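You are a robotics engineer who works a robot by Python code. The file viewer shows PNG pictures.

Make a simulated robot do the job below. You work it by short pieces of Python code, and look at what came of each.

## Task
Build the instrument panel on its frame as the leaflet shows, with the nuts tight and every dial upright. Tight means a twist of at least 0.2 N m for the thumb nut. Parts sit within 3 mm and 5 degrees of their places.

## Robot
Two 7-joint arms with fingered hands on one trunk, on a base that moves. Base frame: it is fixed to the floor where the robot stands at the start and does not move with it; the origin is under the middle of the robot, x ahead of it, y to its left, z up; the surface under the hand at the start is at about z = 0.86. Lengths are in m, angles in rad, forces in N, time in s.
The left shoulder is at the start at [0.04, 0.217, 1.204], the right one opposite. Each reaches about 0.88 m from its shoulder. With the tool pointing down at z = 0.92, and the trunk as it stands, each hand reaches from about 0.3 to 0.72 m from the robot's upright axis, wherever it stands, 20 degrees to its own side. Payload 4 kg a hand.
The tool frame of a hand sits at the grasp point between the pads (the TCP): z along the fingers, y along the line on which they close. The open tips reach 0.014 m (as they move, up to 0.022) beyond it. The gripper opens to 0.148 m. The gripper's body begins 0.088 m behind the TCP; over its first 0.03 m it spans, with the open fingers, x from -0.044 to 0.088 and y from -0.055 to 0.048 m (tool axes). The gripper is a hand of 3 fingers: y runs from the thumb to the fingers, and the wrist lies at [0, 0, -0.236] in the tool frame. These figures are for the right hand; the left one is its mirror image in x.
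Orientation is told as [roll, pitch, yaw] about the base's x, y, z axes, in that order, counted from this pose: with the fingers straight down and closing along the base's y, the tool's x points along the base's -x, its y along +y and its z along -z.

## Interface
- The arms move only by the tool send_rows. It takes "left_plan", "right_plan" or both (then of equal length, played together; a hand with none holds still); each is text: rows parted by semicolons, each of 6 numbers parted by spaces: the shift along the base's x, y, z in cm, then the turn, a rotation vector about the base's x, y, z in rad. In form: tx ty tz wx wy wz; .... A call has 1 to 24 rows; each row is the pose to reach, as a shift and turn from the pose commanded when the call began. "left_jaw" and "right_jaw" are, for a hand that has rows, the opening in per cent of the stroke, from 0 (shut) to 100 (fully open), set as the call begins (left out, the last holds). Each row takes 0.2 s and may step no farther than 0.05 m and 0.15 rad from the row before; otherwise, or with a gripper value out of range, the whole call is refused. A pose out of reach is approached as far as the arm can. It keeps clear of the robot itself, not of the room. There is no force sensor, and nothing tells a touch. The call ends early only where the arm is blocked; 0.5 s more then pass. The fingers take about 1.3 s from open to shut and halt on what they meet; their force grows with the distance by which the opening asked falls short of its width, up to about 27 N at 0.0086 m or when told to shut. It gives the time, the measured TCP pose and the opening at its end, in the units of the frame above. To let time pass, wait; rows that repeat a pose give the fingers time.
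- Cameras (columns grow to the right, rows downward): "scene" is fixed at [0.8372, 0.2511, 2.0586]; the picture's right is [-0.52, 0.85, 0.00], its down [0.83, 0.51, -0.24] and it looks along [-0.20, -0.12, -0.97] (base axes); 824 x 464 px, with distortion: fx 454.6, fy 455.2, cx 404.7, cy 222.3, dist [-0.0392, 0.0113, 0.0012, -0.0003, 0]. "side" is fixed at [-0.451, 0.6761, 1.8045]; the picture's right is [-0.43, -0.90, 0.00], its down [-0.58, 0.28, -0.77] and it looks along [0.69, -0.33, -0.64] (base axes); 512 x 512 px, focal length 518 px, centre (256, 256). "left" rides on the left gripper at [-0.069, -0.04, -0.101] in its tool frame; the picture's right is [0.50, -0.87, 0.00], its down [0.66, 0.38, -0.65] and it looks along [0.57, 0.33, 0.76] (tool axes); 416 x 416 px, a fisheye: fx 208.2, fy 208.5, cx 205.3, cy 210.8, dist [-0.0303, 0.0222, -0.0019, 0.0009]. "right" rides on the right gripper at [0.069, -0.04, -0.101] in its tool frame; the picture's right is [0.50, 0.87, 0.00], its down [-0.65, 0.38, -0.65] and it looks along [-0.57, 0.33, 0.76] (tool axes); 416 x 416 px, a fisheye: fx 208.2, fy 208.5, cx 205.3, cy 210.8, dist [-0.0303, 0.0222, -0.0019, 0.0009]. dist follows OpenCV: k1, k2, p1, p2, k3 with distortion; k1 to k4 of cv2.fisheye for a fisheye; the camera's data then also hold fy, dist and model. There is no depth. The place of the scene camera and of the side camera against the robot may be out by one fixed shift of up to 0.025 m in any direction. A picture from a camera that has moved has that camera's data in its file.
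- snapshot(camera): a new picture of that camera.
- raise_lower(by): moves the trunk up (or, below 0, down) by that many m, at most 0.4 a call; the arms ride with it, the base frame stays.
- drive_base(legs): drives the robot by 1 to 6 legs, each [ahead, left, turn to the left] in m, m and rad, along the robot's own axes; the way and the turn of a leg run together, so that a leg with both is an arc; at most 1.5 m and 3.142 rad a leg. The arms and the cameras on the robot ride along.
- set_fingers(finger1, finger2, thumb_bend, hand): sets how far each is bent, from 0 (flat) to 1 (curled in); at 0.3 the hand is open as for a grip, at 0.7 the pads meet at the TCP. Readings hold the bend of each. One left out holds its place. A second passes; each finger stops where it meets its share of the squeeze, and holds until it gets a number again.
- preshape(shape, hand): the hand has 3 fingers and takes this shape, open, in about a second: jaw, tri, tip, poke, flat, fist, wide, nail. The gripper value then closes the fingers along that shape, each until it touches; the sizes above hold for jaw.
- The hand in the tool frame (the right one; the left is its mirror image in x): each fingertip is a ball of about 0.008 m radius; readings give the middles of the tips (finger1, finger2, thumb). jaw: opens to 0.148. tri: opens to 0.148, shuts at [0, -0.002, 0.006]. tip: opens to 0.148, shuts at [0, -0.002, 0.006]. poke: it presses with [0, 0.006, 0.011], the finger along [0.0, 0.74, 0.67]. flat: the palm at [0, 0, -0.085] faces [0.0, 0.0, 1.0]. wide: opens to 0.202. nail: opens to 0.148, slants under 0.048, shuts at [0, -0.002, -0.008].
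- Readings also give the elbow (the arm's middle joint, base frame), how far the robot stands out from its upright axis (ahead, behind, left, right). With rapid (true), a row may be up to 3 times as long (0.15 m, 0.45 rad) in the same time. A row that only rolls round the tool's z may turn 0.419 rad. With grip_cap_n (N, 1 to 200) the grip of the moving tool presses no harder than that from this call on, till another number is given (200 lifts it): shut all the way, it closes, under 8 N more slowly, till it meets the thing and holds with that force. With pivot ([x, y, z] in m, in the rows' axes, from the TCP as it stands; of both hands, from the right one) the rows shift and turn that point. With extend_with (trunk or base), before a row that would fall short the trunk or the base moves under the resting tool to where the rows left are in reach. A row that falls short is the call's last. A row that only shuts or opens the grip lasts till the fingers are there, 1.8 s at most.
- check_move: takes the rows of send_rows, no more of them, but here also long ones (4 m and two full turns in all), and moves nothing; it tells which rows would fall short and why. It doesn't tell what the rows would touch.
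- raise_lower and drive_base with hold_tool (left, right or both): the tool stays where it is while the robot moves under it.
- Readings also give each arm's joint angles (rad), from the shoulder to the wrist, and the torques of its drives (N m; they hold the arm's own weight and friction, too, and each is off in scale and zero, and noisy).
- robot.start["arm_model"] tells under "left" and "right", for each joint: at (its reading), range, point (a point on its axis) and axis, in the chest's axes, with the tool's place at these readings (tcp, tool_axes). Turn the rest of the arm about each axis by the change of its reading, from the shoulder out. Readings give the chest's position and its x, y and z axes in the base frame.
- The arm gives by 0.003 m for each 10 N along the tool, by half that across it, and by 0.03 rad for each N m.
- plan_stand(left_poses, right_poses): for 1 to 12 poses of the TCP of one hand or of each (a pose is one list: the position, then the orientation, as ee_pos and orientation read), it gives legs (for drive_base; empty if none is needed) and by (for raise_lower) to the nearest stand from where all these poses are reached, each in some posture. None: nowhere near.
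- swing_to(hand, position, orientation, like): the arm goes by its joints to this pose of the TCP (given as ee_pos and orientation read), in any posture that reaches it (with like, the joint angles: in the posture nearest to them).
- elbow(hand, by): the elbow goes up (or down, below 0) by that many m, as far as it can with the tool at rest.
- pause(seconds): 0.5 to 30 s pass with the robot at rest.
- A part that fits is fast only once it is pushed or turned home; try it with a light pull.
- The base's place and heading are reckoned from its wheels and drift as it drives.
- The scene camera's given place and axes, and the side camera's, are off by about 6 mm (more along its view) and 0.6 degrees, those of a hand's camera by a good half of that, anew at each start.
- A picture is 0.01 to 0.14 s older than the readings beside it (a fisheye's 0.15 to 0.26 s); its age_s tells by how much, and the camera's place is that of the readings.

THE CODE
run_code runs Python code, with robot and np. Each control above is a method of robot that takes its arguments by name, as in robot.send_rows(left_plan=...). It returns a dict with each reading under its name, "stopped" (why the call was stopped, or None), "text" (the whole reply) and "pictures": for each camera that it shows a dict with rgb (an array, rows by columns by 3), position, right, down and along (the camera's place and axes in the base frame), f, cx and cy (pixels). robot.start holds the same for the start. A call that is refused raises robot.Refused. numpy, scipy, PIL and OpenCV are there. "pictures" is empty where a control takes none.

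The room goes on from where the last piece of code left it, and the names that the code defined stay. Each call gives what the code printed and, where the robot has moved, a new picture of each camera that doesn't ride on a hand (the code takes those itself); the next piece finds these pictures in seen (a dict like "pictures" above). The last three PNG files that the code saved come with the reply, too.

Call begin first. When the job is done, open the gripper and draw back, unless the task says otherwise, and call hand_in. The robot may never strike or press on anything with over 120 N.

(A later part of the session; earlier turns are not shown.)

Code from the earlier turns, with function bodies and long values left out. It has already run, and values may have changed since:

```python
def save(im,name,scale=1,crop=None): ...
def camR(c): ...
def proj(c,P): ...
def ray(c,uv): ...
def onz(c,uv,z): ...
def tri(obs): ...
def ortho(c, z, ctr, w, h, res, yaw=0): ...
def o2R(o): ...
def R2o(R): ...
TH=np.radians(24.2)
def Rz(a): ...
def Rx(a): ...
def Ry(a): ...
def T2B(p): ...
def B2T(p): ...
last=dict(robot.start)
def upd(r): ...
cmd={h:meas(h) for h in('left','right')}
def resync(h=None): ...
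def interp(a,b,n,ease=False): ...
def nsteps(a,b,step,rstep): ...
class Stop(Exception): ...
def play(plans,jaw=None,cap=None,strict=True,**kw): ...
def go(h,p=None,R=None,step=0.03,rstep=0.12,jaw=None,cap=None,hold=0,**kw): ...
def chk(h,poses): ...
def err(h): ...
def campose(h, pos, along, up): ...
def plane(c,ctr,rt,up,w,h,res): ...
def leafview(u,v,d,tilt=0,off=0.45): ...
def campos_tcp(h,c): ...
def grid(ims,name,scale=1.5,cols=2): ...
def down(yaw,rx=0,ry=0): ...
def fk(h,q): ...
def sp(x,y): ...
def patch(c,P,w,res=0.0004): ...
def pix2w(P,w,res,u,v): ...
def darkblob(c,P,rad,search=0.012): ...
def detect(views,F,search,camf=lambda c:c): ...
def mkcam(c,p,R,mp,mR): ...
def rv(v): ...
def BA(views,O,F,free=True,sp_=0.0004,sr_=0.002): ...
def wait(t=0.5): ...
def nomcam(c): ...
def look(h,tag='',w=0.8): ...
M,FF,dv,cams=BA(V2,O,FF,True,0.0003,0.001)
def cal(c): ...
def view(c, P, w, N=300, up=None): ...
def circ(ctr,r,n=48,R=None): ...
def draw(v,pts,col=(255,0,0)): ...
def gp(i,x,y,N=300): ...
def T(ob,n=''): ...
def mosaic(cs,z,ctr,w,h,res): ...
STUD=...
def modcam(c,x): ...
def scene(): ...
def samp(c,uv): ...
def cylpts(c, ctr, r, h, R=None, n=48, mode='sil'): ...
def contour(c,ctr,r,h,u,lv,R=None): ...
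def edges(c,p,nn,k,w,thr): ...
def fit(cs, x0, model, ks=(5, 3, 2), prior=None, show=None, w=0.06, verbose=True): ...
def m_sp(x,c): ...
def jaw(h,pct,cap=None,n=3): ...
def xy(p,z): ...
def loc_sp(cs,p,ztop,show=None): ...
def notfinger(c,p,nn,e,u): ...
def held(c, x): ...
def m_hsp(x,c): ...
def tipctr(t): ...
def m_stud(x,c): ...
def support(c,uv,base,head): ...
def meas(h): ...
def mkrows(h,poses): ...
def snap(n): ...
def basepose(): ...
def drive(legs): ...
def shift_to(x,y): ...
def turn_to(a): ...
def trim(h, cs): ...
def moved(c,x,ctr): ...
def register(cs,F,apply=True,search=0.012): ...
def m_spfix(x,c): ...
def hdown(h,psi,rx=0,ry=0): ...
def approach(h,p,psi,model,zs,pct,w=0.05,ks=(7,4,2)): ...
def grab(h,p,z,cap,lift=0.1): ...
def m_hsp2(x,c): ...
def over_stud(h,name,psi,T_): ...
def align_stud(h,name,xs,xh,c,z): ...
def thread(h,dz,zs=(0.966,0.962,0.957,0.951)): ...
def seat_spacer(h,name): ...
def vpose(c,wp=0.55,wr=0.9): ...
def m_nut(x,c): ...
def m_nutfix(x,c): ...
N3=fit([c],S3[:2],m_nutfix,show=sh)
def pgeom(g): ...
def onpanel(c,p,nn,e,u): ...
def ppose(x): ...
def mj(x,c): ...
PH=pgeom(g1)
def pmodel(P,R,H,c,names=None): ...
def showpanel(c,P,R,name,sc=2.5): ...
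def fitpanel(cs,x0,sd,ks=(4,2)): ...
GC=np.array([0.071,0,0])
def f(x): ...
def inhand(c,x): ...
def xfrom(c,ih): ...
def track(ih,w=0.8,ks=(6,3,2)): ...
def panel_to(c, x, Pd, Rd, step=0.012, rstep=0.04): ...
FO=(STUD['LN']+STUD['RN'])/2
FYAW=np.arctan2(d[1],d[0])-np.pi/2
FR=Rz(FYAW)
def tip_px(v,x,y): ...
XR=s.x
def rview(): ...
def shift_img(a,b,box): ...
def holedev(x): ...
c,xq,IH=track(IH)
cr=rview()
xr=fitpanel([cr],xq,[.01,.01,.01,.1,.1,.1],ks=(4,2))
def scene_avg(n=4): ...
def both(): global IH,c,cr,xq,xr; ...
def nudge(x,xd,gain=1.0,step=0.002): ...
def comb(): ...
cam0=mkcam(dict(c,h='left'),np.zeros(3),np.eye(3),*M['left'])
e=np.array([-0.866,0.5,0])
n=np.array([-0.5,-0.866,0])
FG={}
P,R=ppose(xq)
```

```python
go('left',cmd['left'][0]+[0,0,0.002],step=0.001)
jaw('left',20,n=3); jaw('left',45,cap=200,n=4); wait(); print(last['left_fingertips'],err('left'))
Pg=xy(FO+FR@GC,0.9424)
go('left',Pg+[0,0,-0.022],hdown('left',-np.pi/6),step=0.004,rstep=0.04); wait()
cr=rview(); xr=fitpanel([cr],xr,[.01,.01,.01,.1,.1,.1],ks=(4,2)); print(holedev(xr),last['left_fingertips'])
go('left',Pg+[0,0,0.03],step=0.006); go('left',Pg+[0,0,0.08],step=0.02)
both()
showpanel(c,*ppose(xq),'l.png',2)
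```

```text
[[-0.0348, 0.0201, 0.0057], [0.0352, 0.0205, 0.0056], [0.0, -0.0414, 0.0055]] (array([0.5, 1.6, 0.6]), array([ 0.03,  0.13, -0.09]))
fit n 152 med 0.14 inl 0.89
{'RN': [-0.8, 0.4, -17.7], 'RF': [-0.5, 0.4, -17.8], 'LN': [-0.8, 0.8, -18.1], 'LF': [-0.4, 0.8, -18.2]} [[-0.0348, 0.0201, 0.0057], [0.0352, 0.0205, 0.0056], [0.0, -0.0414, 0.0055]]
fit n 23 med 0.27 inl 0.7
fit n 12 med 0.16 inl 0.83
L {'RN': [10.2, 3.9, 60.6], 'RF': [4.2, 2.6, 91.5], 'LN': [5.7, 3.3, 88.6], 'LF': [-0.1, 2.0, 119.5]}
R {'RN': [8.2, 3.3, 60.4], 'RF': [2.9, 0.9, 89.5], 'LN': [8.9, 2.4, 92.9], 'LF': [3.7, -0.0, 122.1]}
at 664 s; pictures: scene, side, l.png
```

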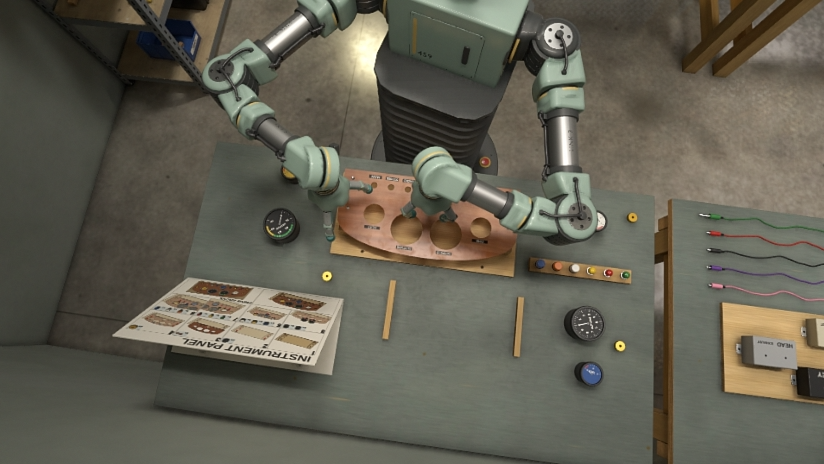

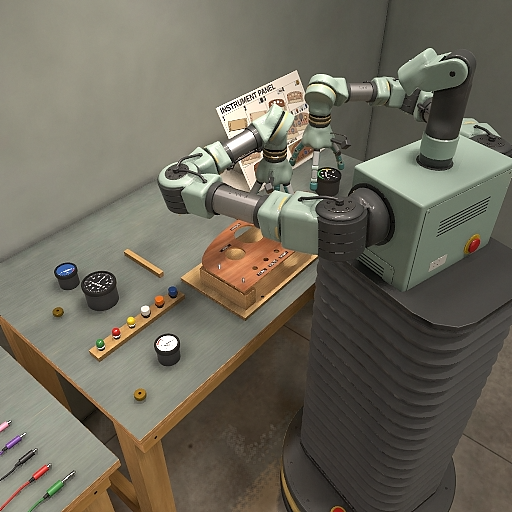

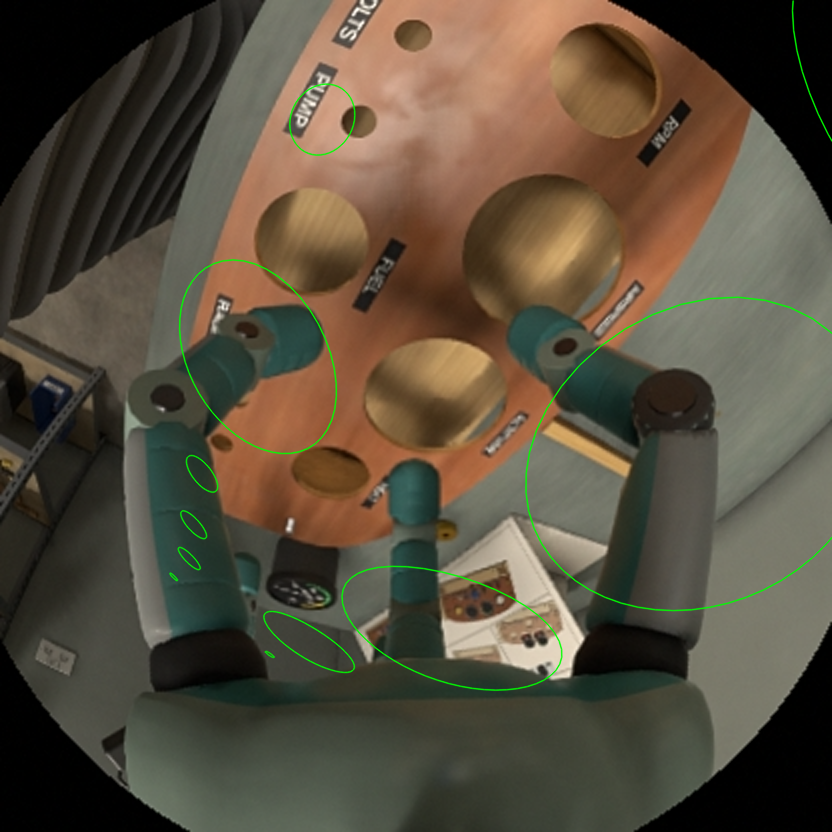

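```python
XPAN=np.r_[B2T(xy(FO,0.9425)),0,0,FYAW-TH]
x1=fitpanel([c],XPAN,[.01,.01,.01,.1,.1,.1]); x2=fitpanel([cr],XPAN,[.01,.01,.01,.1,.1,.1]); print(holedev(x1)); print(holedev(x2))
ZP=0.9425
go('left',T2B([0.6,0.2,1.1]),hdown('left',-0.3))
cmd['right']=(cmd['right'][0]+xy(XR,0)*0,cmd['right'][1])
go('right',T2B([0.55,-0.38,1.03]),hdown('right',0))
p,sh,c=approach('right',xy(N3,0),0.0,m_nutfix,(0.99,0.93,0.881),31,ks=(4,2))
grid(sh,'g.png',1.2,3); save(c,'r.png',1.5)
```

```text
fit n 181 med 0.13 inl 0.91
fit n 159 med 0.16 inl 0.91
{'RN': [-0.8, 0.7, -19.2], 'RF': [-0.5, 0.6, -19.3], 'LN': [-0.3, 1.1, -19.4], 'LF': [0.1, 1.0, -19.6]}
{'RN': [-0.8, 0.3, -17.1], 'RF': [-0.5, 0.3, -17.2], 'LN': [-1.0, 0.7, -18.7], 'LF': [-0.6, 0.7, -18.8]}
fit n 96 med 0.17 inl 0.84
0.99 [ 0.5351 -0.4004] [-0.7 -1.4 -0.5]
fit n 96 med 0.18 inl 0.86
0.93 [ 0.5358 -0.4007] [-1.2 -0.6 -1.3]
fit n 96 med 0.33 inl 0.91
0.881 [ 0.5355 -0.4   ] [ 0.6 -1.7  0.8]
at 678 s; pictures: scene, side, g.png, r.png
```

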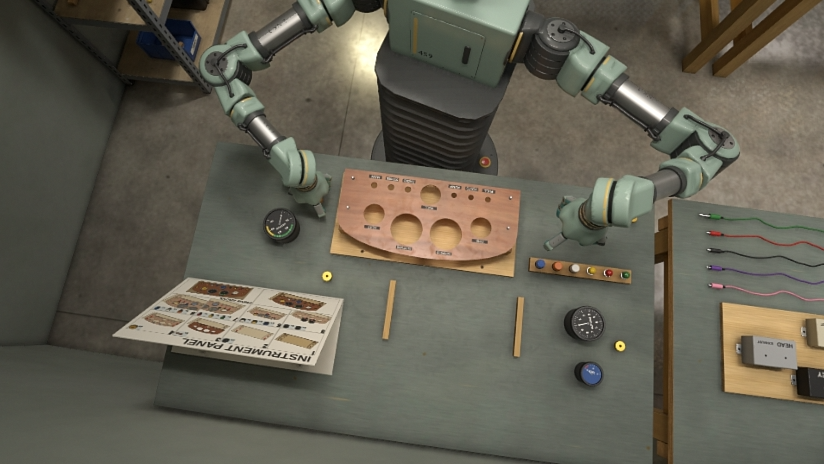

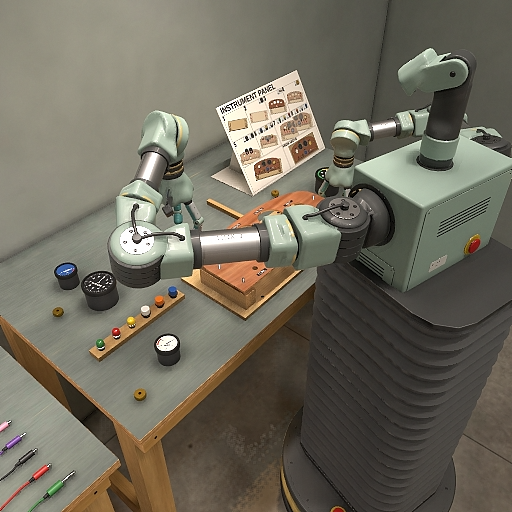

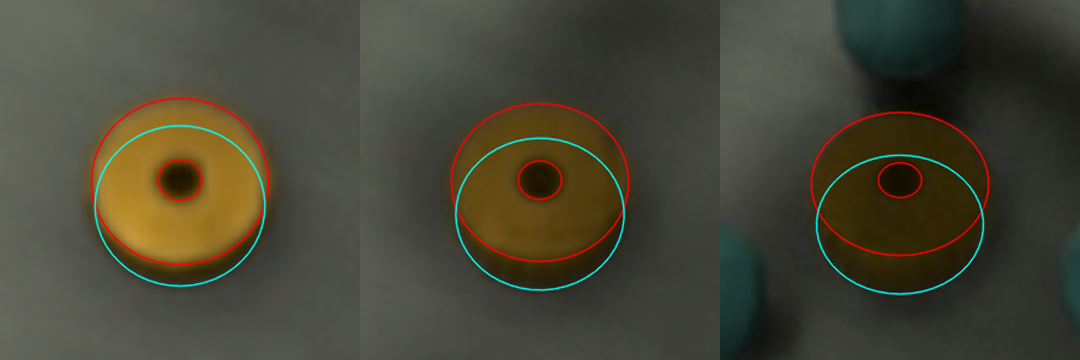

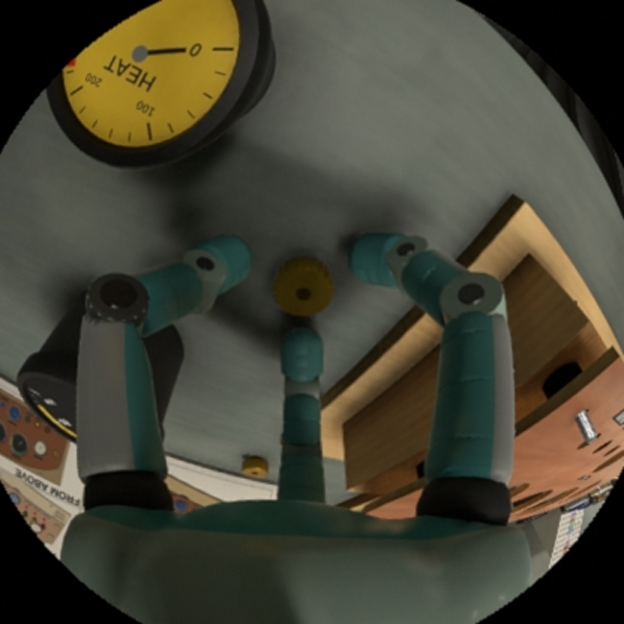

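```python
def spin(h,a,dz=0,ctr=None,rstep=0.14,strict=True):
    n=max(1,int(np.ceil(abs(a)/rstep-1e-9))); p0,R0_=cmd[h]; ctr=p0 if ctr is None else xy(ctr,p0[2])
    ps=[(ctr+Rz(a*i/n)@(p0-ctr)+[0,0,dz*i/n],Rz(a*i/n)@R0_) for i in range(1,n+1)]
    k=int(np.ceil(abs(a)/3.0)); m=int(np.ceil(n/max(k,1)))
    for i in range(0,n,m): r=play({h:ps[i:i+m]},strict=strict)
    return r
def j7(h): return last[h+'_joint angles'][6]
def m_hnut(x,c):
    p,R=held(c,x); return [dict(ctr=p,R=R,r=0.0123,h=0.0102,mode='sil',w=(-0.4,-0.3,0.9),thr=2,keep=notfinger,n=72),dict(ctr=p,R=R,r=0.003,w=(.3,.7,0),thr=2,k=3)]
T_=grab('right',p,0.8768,10,0.15)
go('right',xy(STUD['RF'],1.03))
spin('right',j7('right')+2.6); print(last['right_joint angles'])
go('right',xy(STUD['RF'],0.995),step=0.012); c=cal(look('right')); tc=np.mean([tipctr(t)[0] for t in T_+[c['tips']]],0); print(tc)
grid([view(c,c['tcp']+c['R']@[0,0,0.015],0.07,500)],'g.png',1.5,1); save(c,'r.png',2)
```

```text
grip 0.0221 [-1.7  0.2 -0.5]
lifted 0.0222 (array([-8.13076775e-04,  1.17515725e-05]), np.float64(0.017916514081050876), np.float64(0.005866666666666667)) (array([-0.00099584,  0.0001158 ]), np.float64(0.018025647625166678), np.float64(0.005266666666666667))
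[1.918, 0.463, -1.927, 1.85, -1.778, 1.557, -2.433]
[-0.0011908  -0.00033053]
at 697 s; pictures: scene, side, g.png, r.png
```

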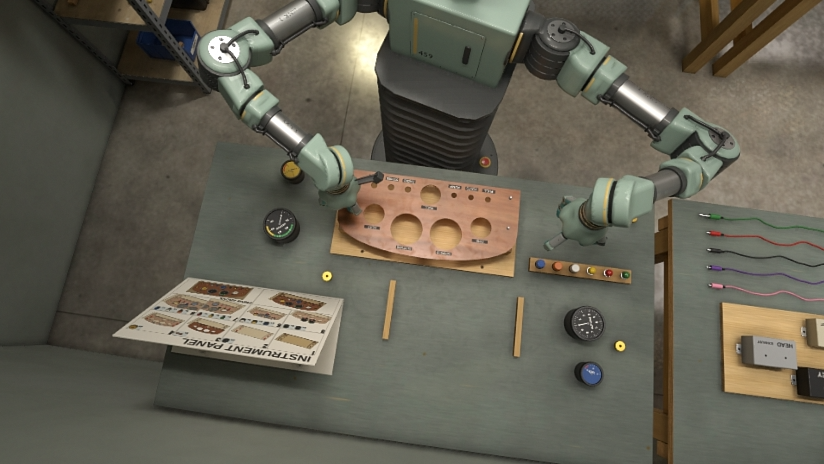

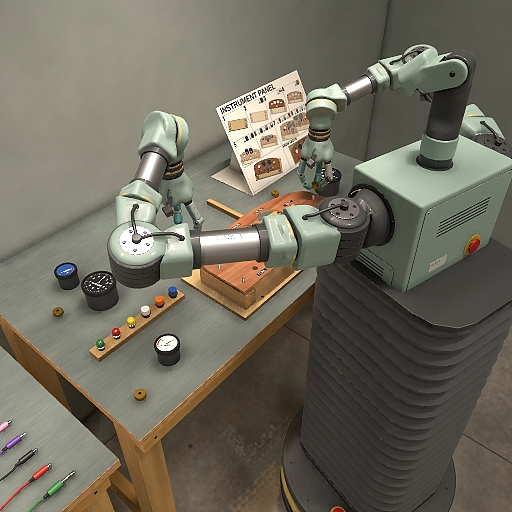

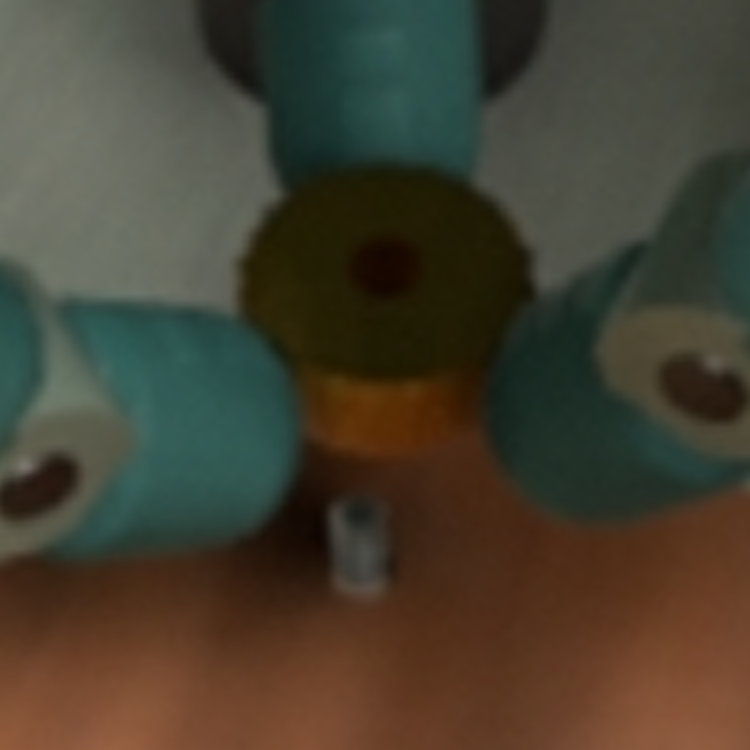

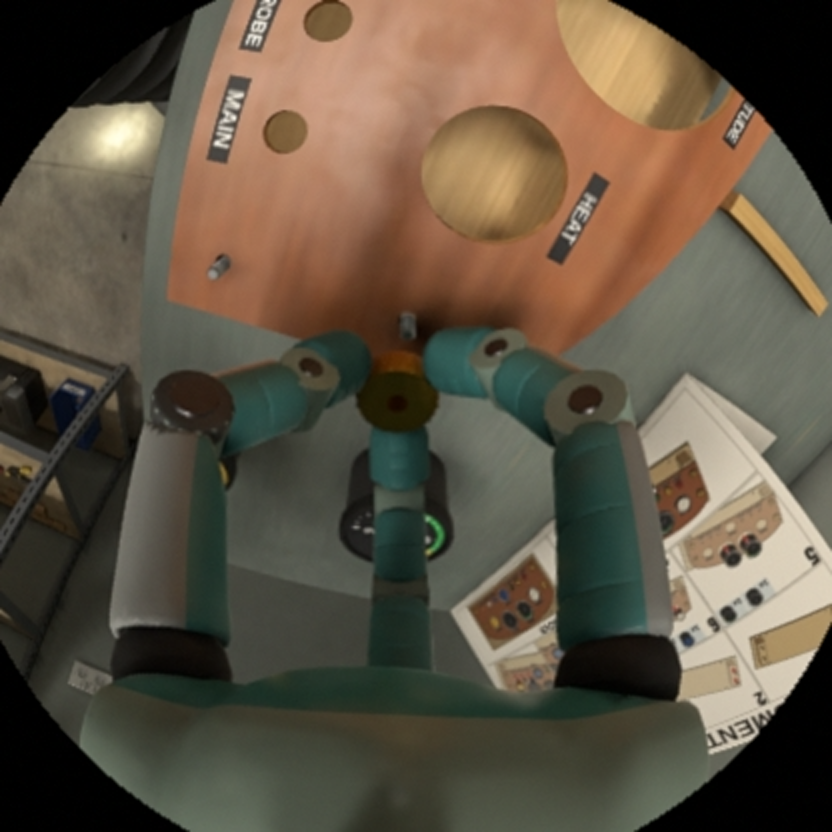

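```python
def m_stud2(x,c): return [dict(ctr=np.array([x[0],x[1],0.954]),r=0.003,h=0.954-ZP,mode='sil',w=(1,-0.3,-0.9),thr=2,keep=notnut,n=36)]
def notnut(c,p,nn,e,u): return notfinger(c,p,nn,e,u)
def m_hnut(x,c):
    p,R=held(c,x); return [dict(ctr=p,R=R,r=0.0124,h=0.0102,mode='far',w=(-0.4,-0.2,0.9),thr=1.5,n=72),dict(ctr=p,R=R,r=0.003,w=(.3,.7,0),thr=1.5,k=3),
       dict(ctr=p,R=R,r=0.0124,h=0.0102,mode='near',w=None,thr=3,keep=notfinger,n=72,k=3)]
def nut_view(h,name,T_,sh):
    c=cal(look(h)); T_.append(c['tips']); tc=np.mean([tipctr(t)[0] for t in T_],0)
    xp=fitpanel([c],XPAN,[.003,.003,.0005,.002,.002,.003]); P,R=ppose(xp); hp=P+R@[*PH['h'+name][:2],0]
    xs=fit([c],hp[:2],m_stud2,ks=(3,2),show=sh,w=0.05)
    xh=fit([c],np.r_[tc,0,0,0],m_hnut,ks=(5,3,2),prior=lambda x:np.r_[(x[:2]-tc)/0.0004,(x[2]-0.0)/0.001,x[3:]/0.03]*1.0,show=sh,w=0.05)
    print('hole',(B2T(xy(hp-STUD[name],0))*1e3).round(2)[:2],'stud',(B2T(xy(xs,0)-xy(STUD[name],0))*1e3).round(2)[:2],'tips',(tc*1e3).round(2),'held',(xh*1e3).round(2))
    return c,xs,hp,xh,tc
sh=[]
c,xs,hp,xh,tc=nut_view('right','RF',T_,sh)
d=xy(xs,0)-xy(c['tcp']+c['R']@xy(xh,0),0); print(B2T(d)*1e3)
go('right',cmd['right'][0]+d+[0,0,0.002])
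c,xs,hp,xh,tc=nut_view('right','RF',T_,sh)
d=xy(xs,0)-xy(c['tcp']+c['R']@xy(xh,0),0); print(B2T(d)*1e3)
grid(sh,'g.png',1.3,4)
```

```text
fit n 89 med 0.39 inl 0.79
fit n 36 med 0.2 inl 0.92
fit n 111 med 0.24 inl 0.87
hole [0.21 0.76] stud [0.46 1.47] tips [-1.19 -0.33] held [-1.260e+00 -4.500e-01  2.000e-02  1.279e+01  5.648e+01]
[1.69271751 3.23738573 0.        ]
fit n 95 med 0.28 inl 0.85
fit n 36 med 0.25 inl 0.86
fit n 111 med 0.26 inl 0.87
hole [-0.4   1.05] stud [0.03 1.56] tips [-1.15 -0.03] held [-1.410e+00  1.000e-02  1.800e-01  2.484e+01  4.994e+01]
[-1.05427743  0.31372619  0.        ]
at 699 s; pictures: scene, side, g.png
```

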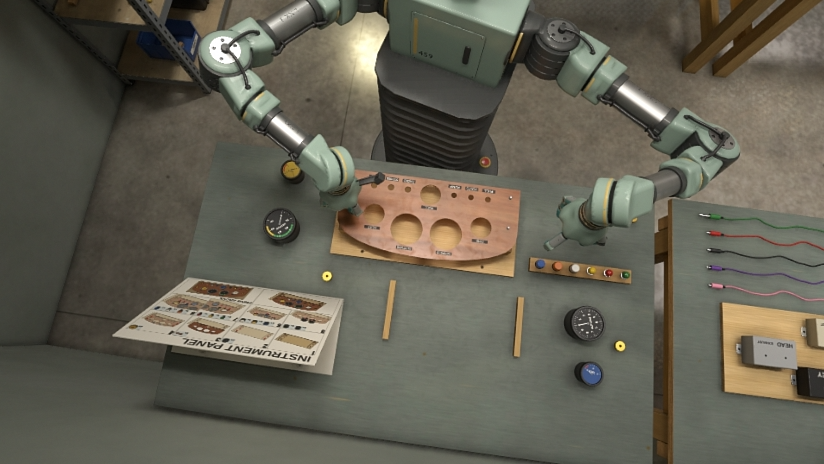

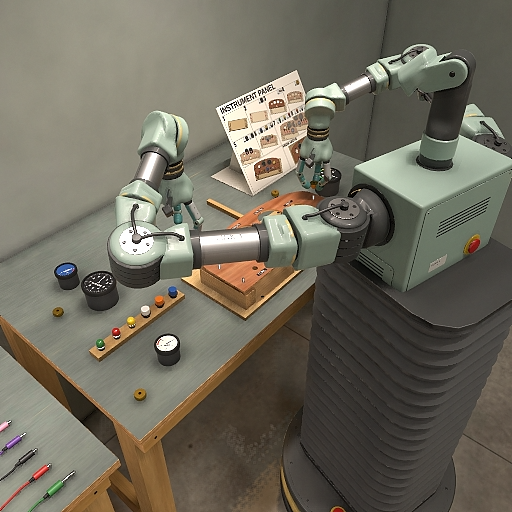

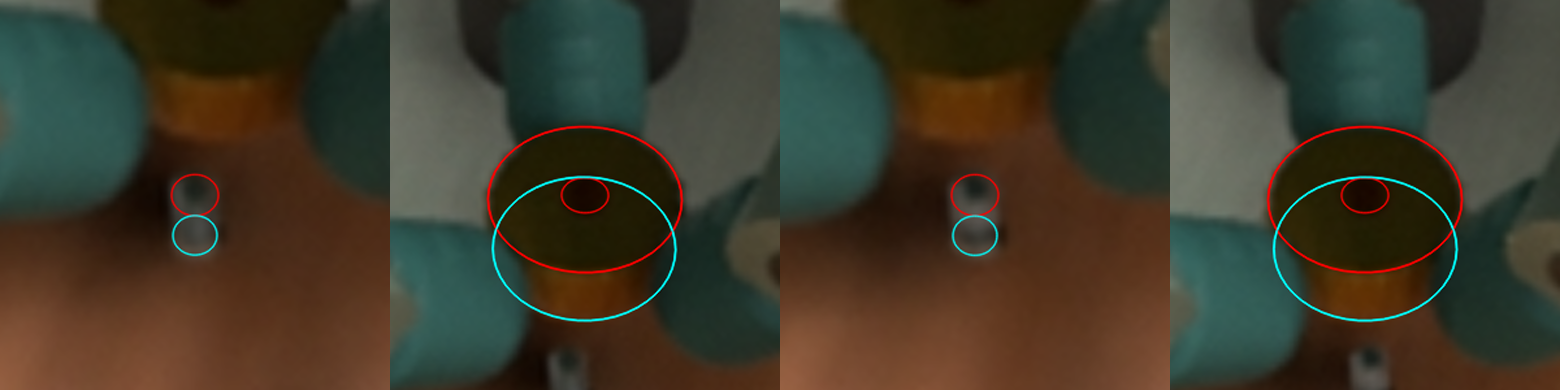

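```python
go('right',cmd['right'][0]+d*0.8); p0=cmd['right'][0].copy()
go('right',xy(p0,0.974),step=0.005)
def hole_px(c):
    x=fit([c],xh[:3],lambda x,c:m_hnut(np.r_[x,xh[3:]],c),ks=(4,2),prior=lambda x:(x[:2]-tipctr(c['tips'])[0])/0.0005,verbose=False); return x
def tq(h,n=4):
    return np.mean([wait(0.5)[h+'_joint torques'] for i in range(n)],0).round(2)
sh=[]
for z in(0.974,0.971,0.9695,0.968,0.9665):
    go('right',xy(p0,z),step=0.001); c=cal(look('right',w=0.5)); x=hole_px(c); xp=fitpanel([c],XPAN,[.003,.003,.003,.001,.001,.003],ks=(3,2)); P,R=ppose(xp); hp=P+R@[*PH['hRF'][:2],0]
    print(z,'tcp over panel',(c['tcp'][2]-hp[2]).round(4),'in hand',(x*1e3).round(2),tipctr(c['tips'])[2],tq('right',2)); sh.append(view(c,c['tcp']+c['R']@[0,0,0.01],0.06))
grid(sh,'g.png',1.1,5)
```

```text
fit n 77 med 0.27 inl 0.79
0.974 tcp over panel 0.0312 in hand [-1.46  0.22  0.62] 0.0053 [17.28 -2.08  5.51 -1.56  0.13  0.16  0.06]
fit n 74 med 0.31 inl 0.76
0.971 tcp over panel 0.0289 in hand [-1.61  0.15  0.84] 0.0053 [17.34 -2.    5.62 -1.74  0.13  0.15  0.05]
fit n 73 med 0.36 inl 0.78
0.9695 tcp over panel 0.0273 in hand [-1.45  0.07  0.44] 0.0053 [17.1  -2.41  6.04 -1.15  0.34  0.11  0.04]
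fit n 71 med 0.34 inl 0.86
0.968 tcp over panel 0.0264 in hand [-1.86  0.18  0.97] 0.0050999999999999995 [17.39 -1.75  5.76 -1.42  0.02  0.09  0.04]
fit n 71 med 0.31 inl 0.79
0.9665 tcp over panel 0.0241 in hand [-1.82  0.13  0.86] 0.0050999999999999995 [16.67 -2.34  5.48 -0.74  0.45  0.11  0.  ]
at 712 s; pictures: scene, side, g.png
```

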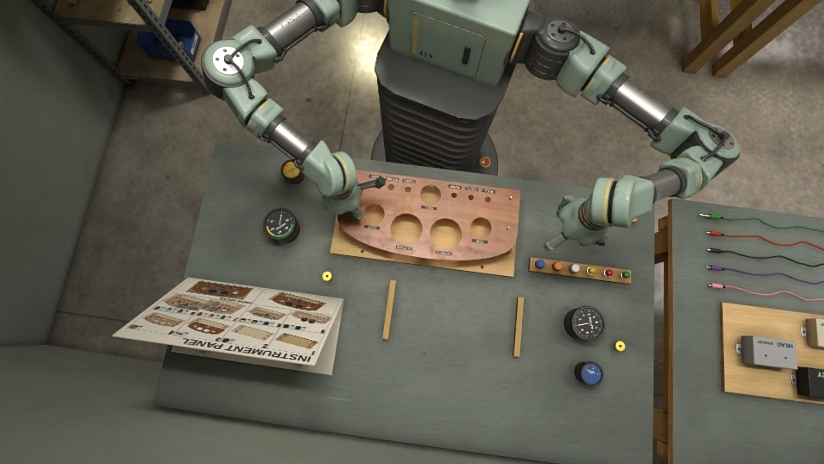

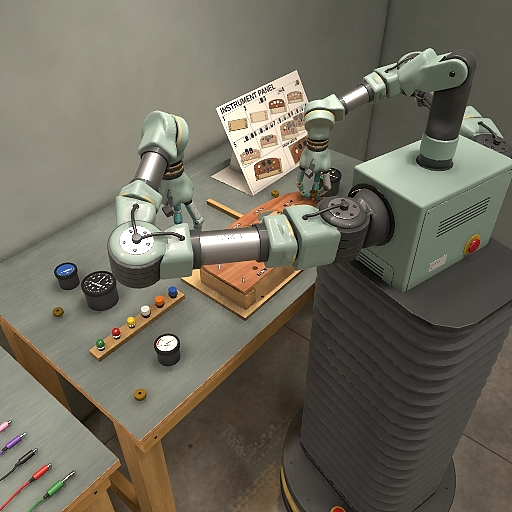

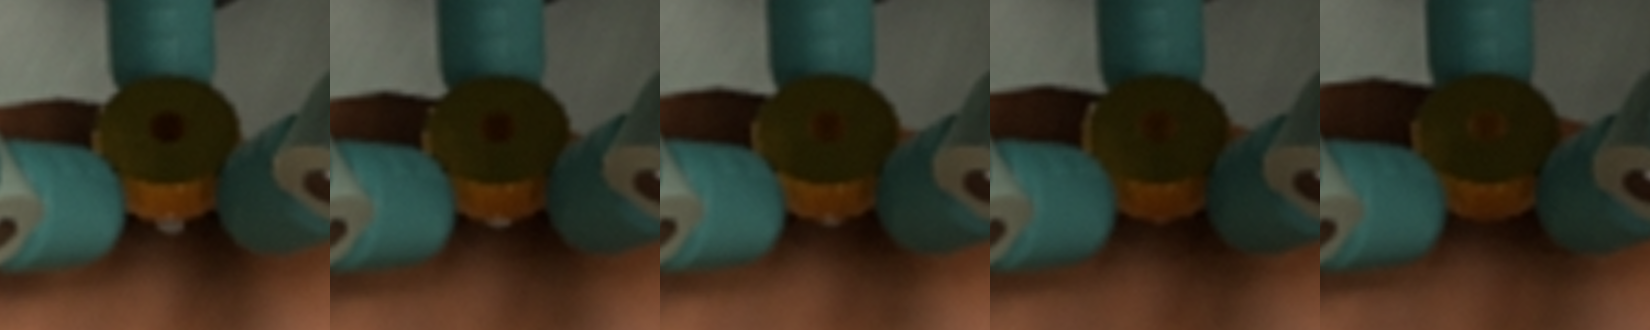

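```python
sh=[]
for z in(0.965,0.9635,0.962):
    go('right',xy(p0,z),step=0.001); c=cal(look('right',w=0.5)); x=hole_px(c); xp=fitpanel([c],XPAN,[.003,.003,.003,.001,.001,.003],ks=(3,2)); P,R=ppose(xp); hp=P+R@[*PH['hRF'][:2],0]
    t=tq('right',3); print(z,'tcp over panel',(c['tcp'][2]-hp[2]).round(4),'in hand',(x*1e3).round(2),tipctr(c['tips'])[2],t); sh.append(view(c,c['tcp']+c['R']@[0,0,0.01],0.06))
    if t[0]<15 or x[2]<-0.0008: break
grid(sh,'g.png',1.4,3)
```

```text
fit n 70 med 0.32 inl 0.77
0.965 tcp over panel 0.0226 in hand [-3.14  0.57  1.94] 0.005966666666666666 [ 1.714e+01 -2.760e+00  5.860e+00 -1.140e+00  3.200e-01 -1.000e-02
  2.000e-02]
fit n 72 med 0.25 inl 0.78
0.9635 tcp over panel 0.0218 in hand [-1.42  0.06 -0.33] 0.005299999999999999 [16.44 -2.76  5.6  -0.86  0.49  0.02  0.05]
fit n 70 med 0.33 inl 0.76
0.962 tcp over panel 0.0207 in hand [-1.78 -0.24 -0.15] 0.005066666666666666 [16.97 -2.78  6.3  -0.99  0.44 -0.18  0.08]
at 720 s; pictures: scene, side, g.png
```

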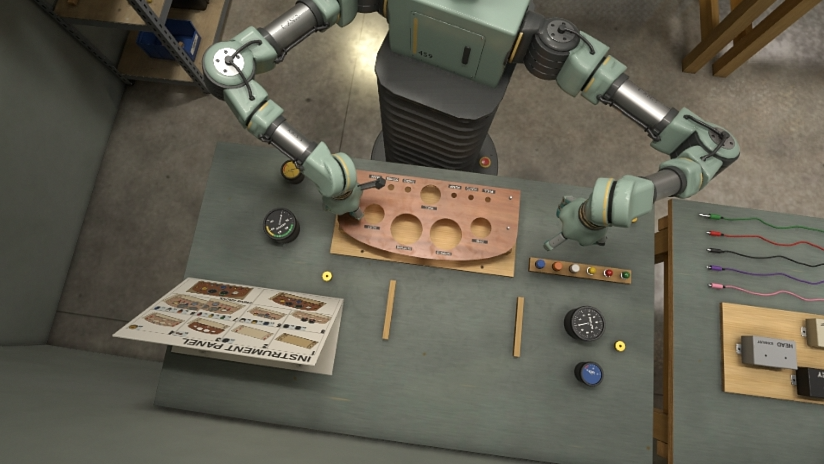

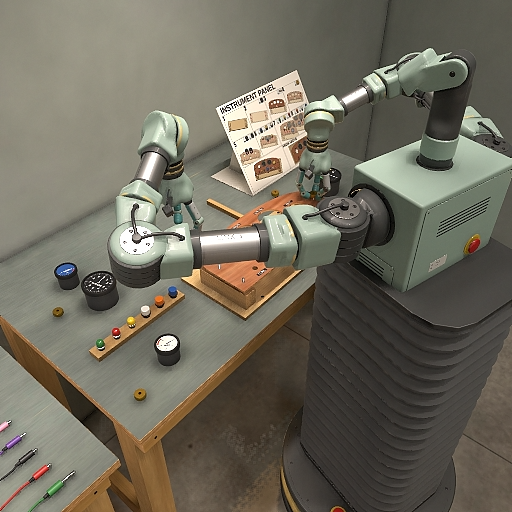

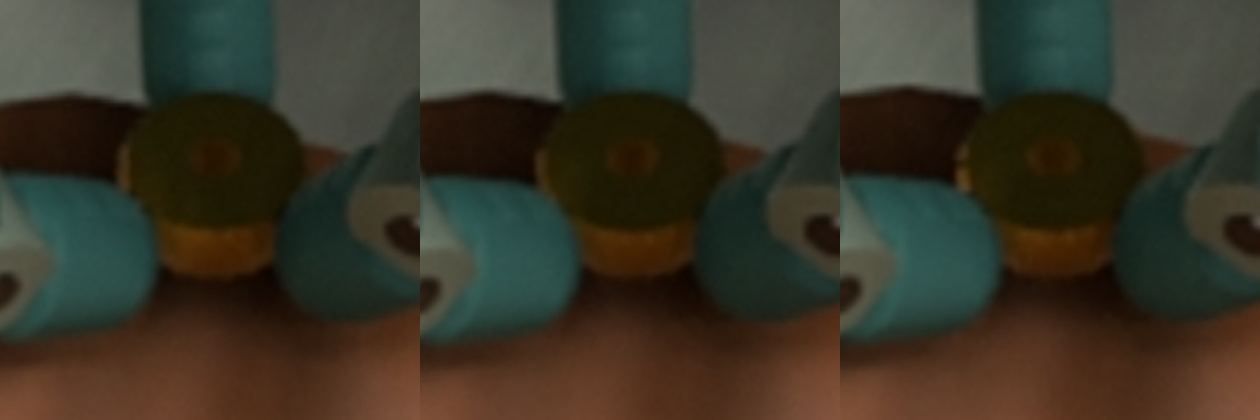

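```python
sh=[]
for z in(0.9605,0.959):
    go('right',xy(p0,z),step=0.001); c=cal(look('right',w=0.5)); x=hole_px(c); xp=fitpanel([c],XPAN,[.003,.003,.003,.001,.001,.003],ks=(3,2)); P,R=ppose(xp); hp=P+R@[*PH['hRF'][:2],0]
    t=tq('right',3); print(z,'tcp over panel',(c['tcp'][2]-hp[2]).round(4),'in hand',(x*1e3).round(2),tipctr(c['tips'])[2],t.tolist()); sh.append(view(c,c['tcp']+c['R']@[0,0,0.01],0.06))
    if t[0]<15 or x[2]<-0.0012: break
grid(sh,'g.png',1.4,3)
```

```text
fit n 71 med 0.33 inl 0.79
0.9605 tcp over panel 0.0194 in hand [-3.2   0.69  1.44] 0.005166666666666667 [16.23, -3.0, 5.84, -0.62, 0.47, -0.11, 0.04]
fit n 67 med 0.3 inl 0.78
0.959 tcp over panel 0.0189 in hand [-2.77  0.55  0.35] 0.0057 [15.43, -3.25, 5.28, -1.09, 0.39, -0.25, 0.04]
at 725 s; pictures: scene, side, g.png
```

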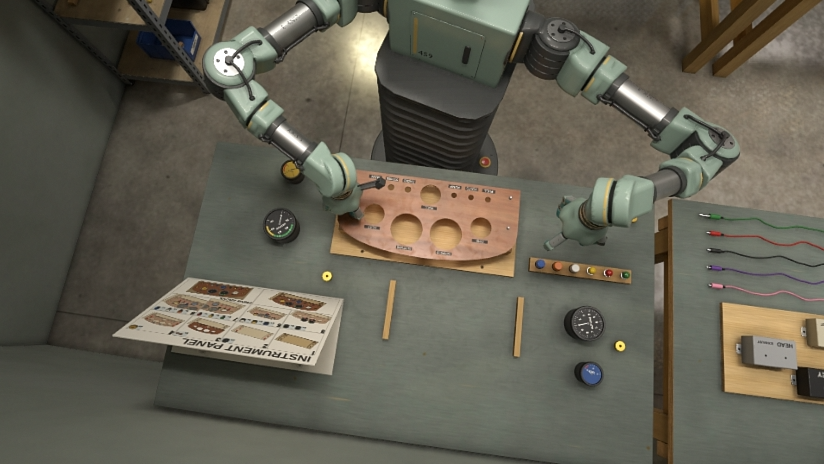

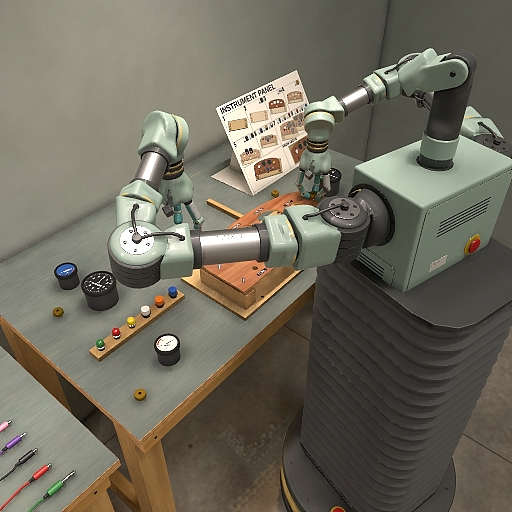

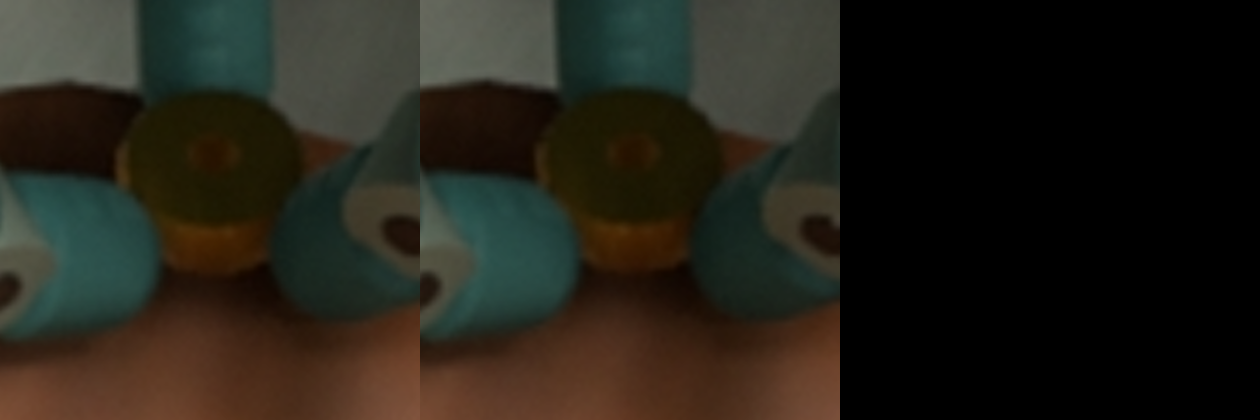

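```python
AX=xy(cmd['right'][0]+cmd['right'][1]@np.array([-0.0012,0,0]),0); print(B2T(AX-xy(STUD['RF'],0))*1e3)
go('right',cmd['right'][0]+[0,0,0.0005])
sh=[]
for i in range(4):
    r=spin('right',-1.25,-0.0002,AX); t0=r['right_joint torques']; c=cal(look('right',w=0.5))
    print(j7('right'),t0,tq('right',2).tolist(),err('right'),tipctr(c['tips'])); sh.append(view(c,c['tcp']+c['R']@[0,0,0.01],0.06))
    if abs(last['right_joint torques'][6])>0.3: break
grid(sh,'g.png',1.3,4)
```

```text
[0.68970304 2.29902643 0.        ]
-1.14 [15.12, -3.03, 5.76, -0.3, 0.53, -0.01, 0.06] [15.66, -2.7, 5.4, -0.27, 0.7, -0.06, 0.1] (array([0.7, 0.2, 0.9]), array([-0.19,  0.08,  0.08])) (array([-0.00131241,  0.00089301]), np.float64(0.0182158733909395), np.float64(0.005600000000000001))
0.054 [14.83, -2.22, 5.62, -0.2, 0.34, -0.07, 0.15] [15.36, -3.05, 5.6, -0.0, 0.54, -0.12, 0.07] (array([1.1, 0. , 0.6]), array([ 0.05, -0.32,  0.01])) (array([-0.00063348,  0.00049546]), np.float64(0.017796993924246), np.float64(0.005433333333333334))
1.222 [15.35, -3.03, 5.42, 0.76, 0.61, 0.11, 0.05] [15.32, -2.48, 5.5, 0.68, 0.68, 0.16, 0.04] (array([ 0.4, -1. ,  1.6]), array([ 0.  , -0.36, -0.22])) (array([-0.00093426,  0.00010668]), np.float64(0.018036354362684467), np.float64(0.006066666666666667))
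2.304 [15.37, -3.18, 5.4, 1.59, 0.54, 0.18, 0.01] [15.21, -2.72, 5.0, 0.84, 0.6, 0.16, 0.1] (array([ 1.2, -0.9,  1.7]), array([-0.29, -0.29, -0.11])) (array([-0.00115028, -0.00029484]), np.float64(0.018020790284911777), np.float64(0.0056))
at 741 s; pictures: scene, side, g.png
```

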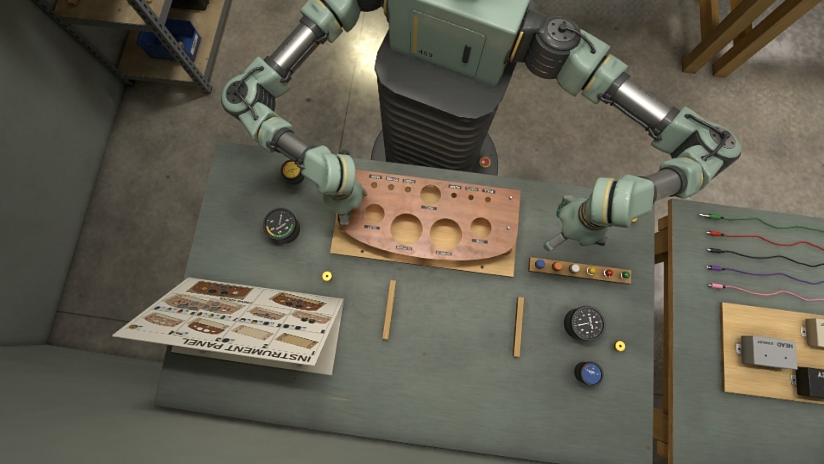

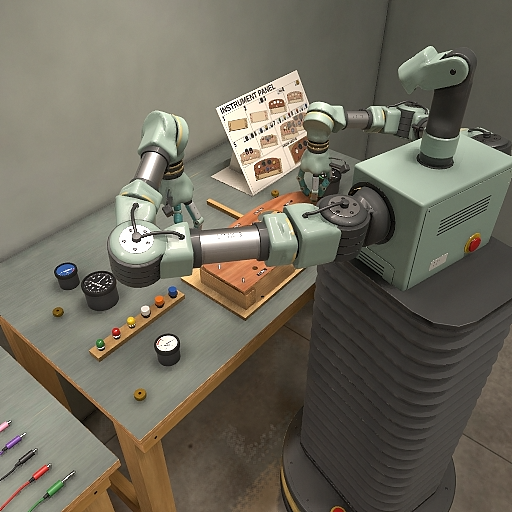

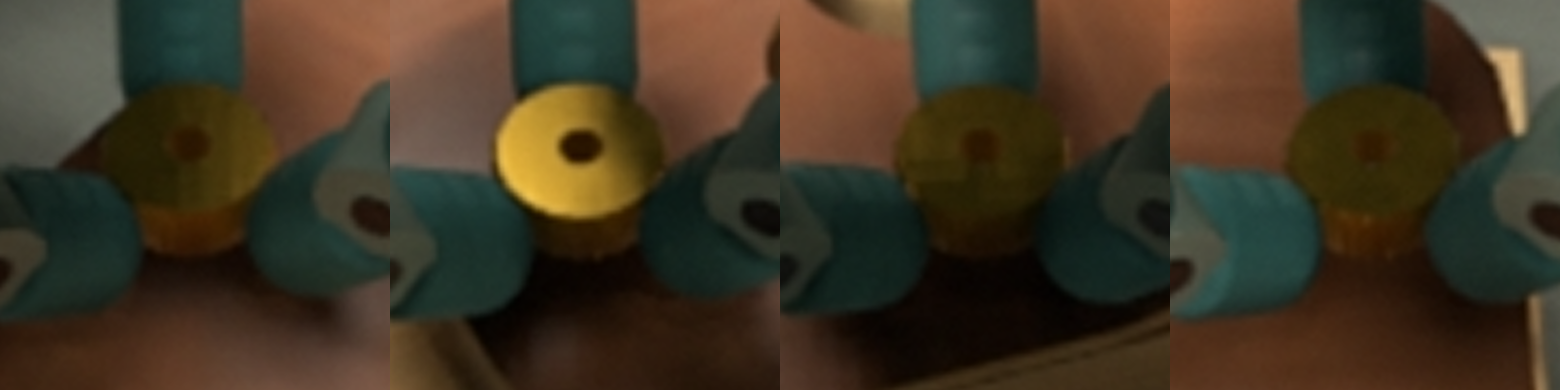

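```python
def m_onnut(x,c): return [dict(ctr=x[:3],r=0.0124,h=0.0095,mode='top',w=None,thr=3,keep=notfinger,n=60),dict(ctr=x[:3],r=0.003,w=(.3,.7,0),thr=1.5,k=2.5)]
def rewind(h,x0,total,nv=3,sh=None):
    cs=[]
    for i in range(nv):
        if i: spin(h,total/(nv-1),rstep=0.4)
        cs.append(cal(look(h,w=0.7)))
    x=fit(cs,x0,m_onnut,ks=(3,2),show=sh,w=0.045,verbose=False)
    off=np.mean([c['tcp'] for c in cs],0)-cmd[h][0]
    return x,off,cs
jaw('right',28); go('right',xy(AX,0.961))
sh=[]; xn,off,cs=rewind('right',xy(AX,0.961),j7('right')+2.75,4,sh); print(B2T(xn-xy(STUD['RF'],ZP))*1e3,off*1e3,j7('right'))
grid(sh,'g.png',1.3,4)
```

```text
[ 0.54679672  0.64939072 18.66205194] [-0.40356852 -0.12373272 -0.26086654] -2.391
at 751 s; pictures: scene, side, g.png
```

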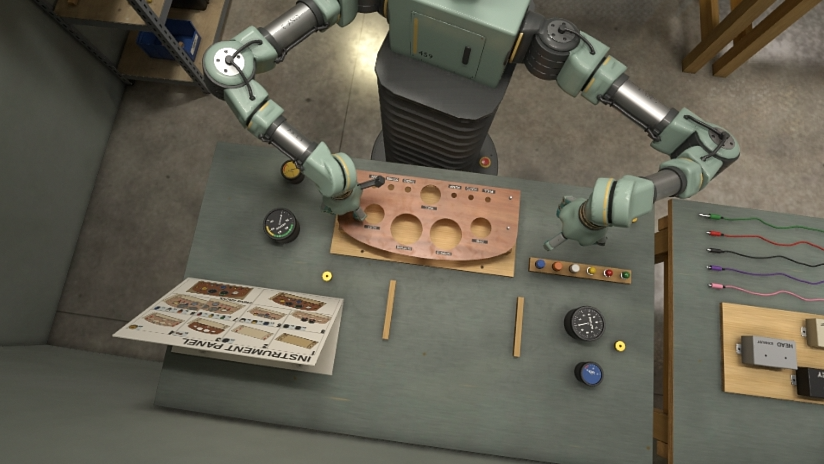

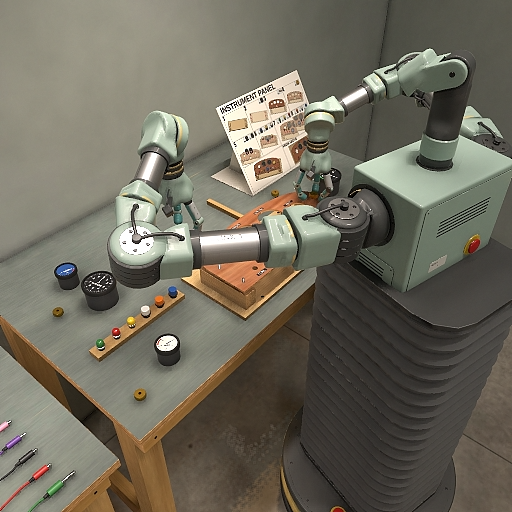

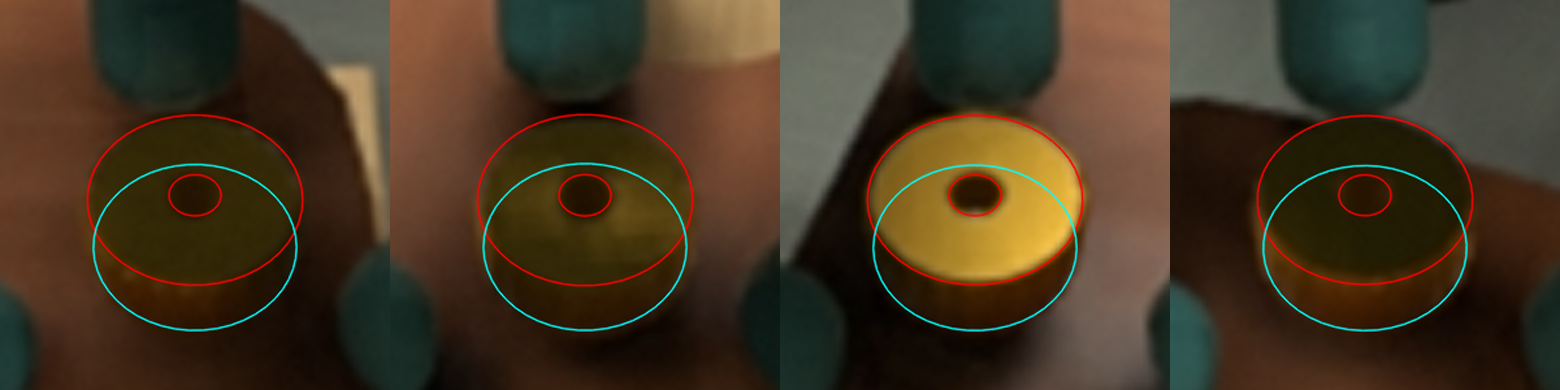

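```python
def t7(h,n=3): return float(np.mean([wait(0.5)[h+'_joint torques'][6] for i in range(n)]))
def stroke(h,xn,off,cap=10,total=5.1,seg=8,lim=0.17,base=0.04,pitch=0.001):
    go(h,xn-off+[0,0,0.0005],step=0.002); jaw(h,0,cap=cap,n=3); wait(0.5)
    go(h,cmd[h][0]+[0,0,-0.0005]); log=[]; done=0; hit=False
    for i in range(seg):
        r=spin(h,-total/seg,-pitch*total/seg/2/np.pi,rstep=0.22); done+=total/seg; t=r[h+'_joint torques'][6]
        if abs(t-base)>lim*0.8: t=(t+2*t7(h,2))/3
        log.append(round(t,2))
        if abs(t-base)>lim: hit=True; break
    print('stroke',log,'w',last[h+'_width'],'j7',j7(h),err(h)[0]); return hit,done
for k in range(3):
    hit,done=stroke('right',xn,off)
    if hit: break
    jaw('right',28); sh=[]; xn,off,cs=rewind('right',xn-[0,0,0.0008],done,3,sh); print((B2T(xn-xy(STUD['RF'],ZP))*1e3).round(2),(off*1e3).round(2),j7('right'))
print(hit); grid(sh,'g.png',1.3,4)
```

```text
stroke [0.06, 0.08, 0.15, 0.09, 0.07, 0.13, 0.02, 0.11] w 0.0206 j7 2.354 [-0.9 -0.3 -0.1]
[ 0.79  0.56 17.93] [-0.31 -0.23 -0.1 ] -2.384
stroke [0.01, 0.11, 0.12, 0.1, 0.15, 0.12, 0.13, 0.15] w 0.0195 j7 2.374 [-1.5  0.1 -1. ]
[ 0.62  0.96 17.37] [-0.14 -0.15 -0.32] -2.382
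stroke [0.12, 0.03, 0.08, 0.05, 0.09, 0.09, 0.1, 0.12] w 0.0207 j7 2.391 [ 0.  -0.3  0.6]
[ 0.85  0.72 16.4 ] [-0.08 -0.32  0.  ] -2.393
False
at 810 s; pictures: scene, side, g.png
```

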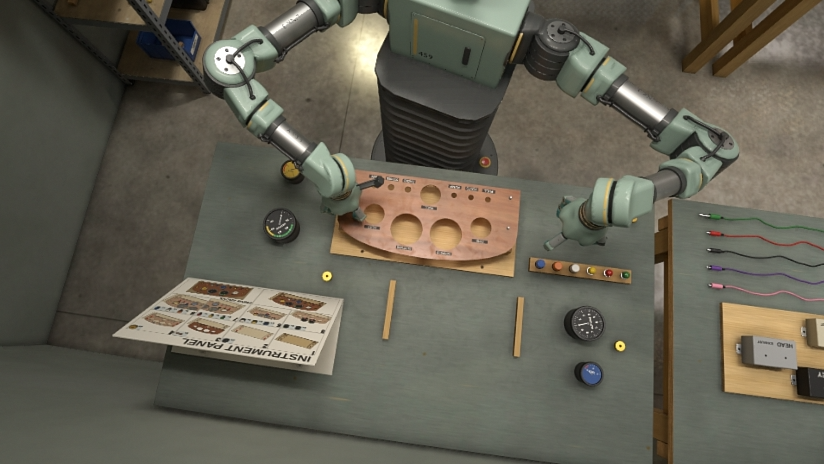

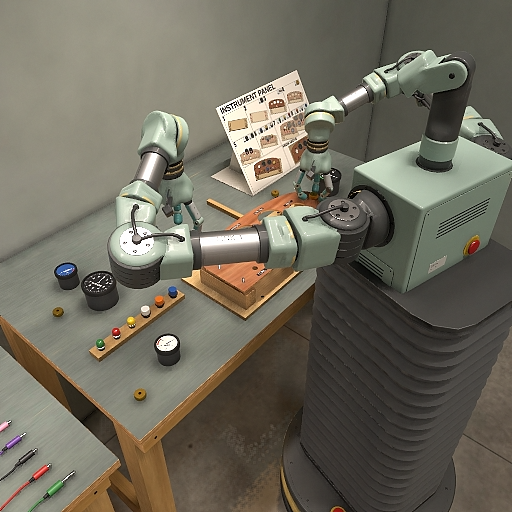

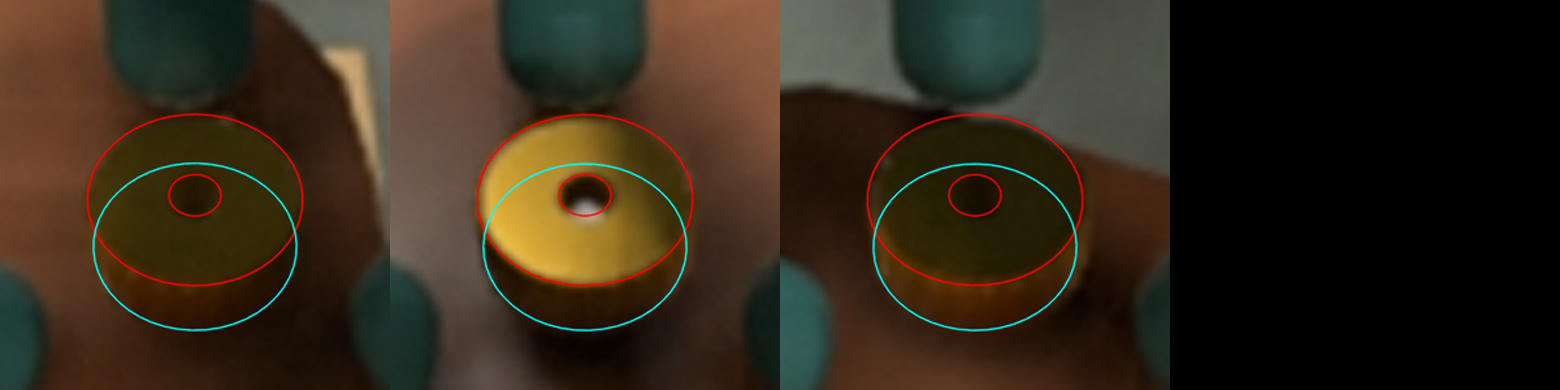

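```python
for k in range(3):
    hit,done=stroke('right',xn,off,base=0.09,lim=0.12,seg=12)
    if hit: break
    jaw('right',28); sh=[]; xn,off,cs=rewind('right',xn-[0,0,0.0008],done,3,sh); print((B2T(xn-xy(STUD['RF'],ZP))*1e3).round(2),(off*1e3).round(2),j7('right'))
print(hit,done); c=cal(look('right')); sh.append(view(c,c['tcp']+c['R']@[0,0,0.01],0.06)); grid(sh,'g.png',1.3,4)
```

```text
stroke [0.03, 0.14, 0.02, 0.13, 0.03, 0.12, 0.09, 0.09, 0.09, 0.14, 0.16, 0.23] w 0.0208 j7 2.403 [ 0.   0.9 -0.4]
True 5.099999999999999
at 829 s; pictures: scene, side, g.png
```

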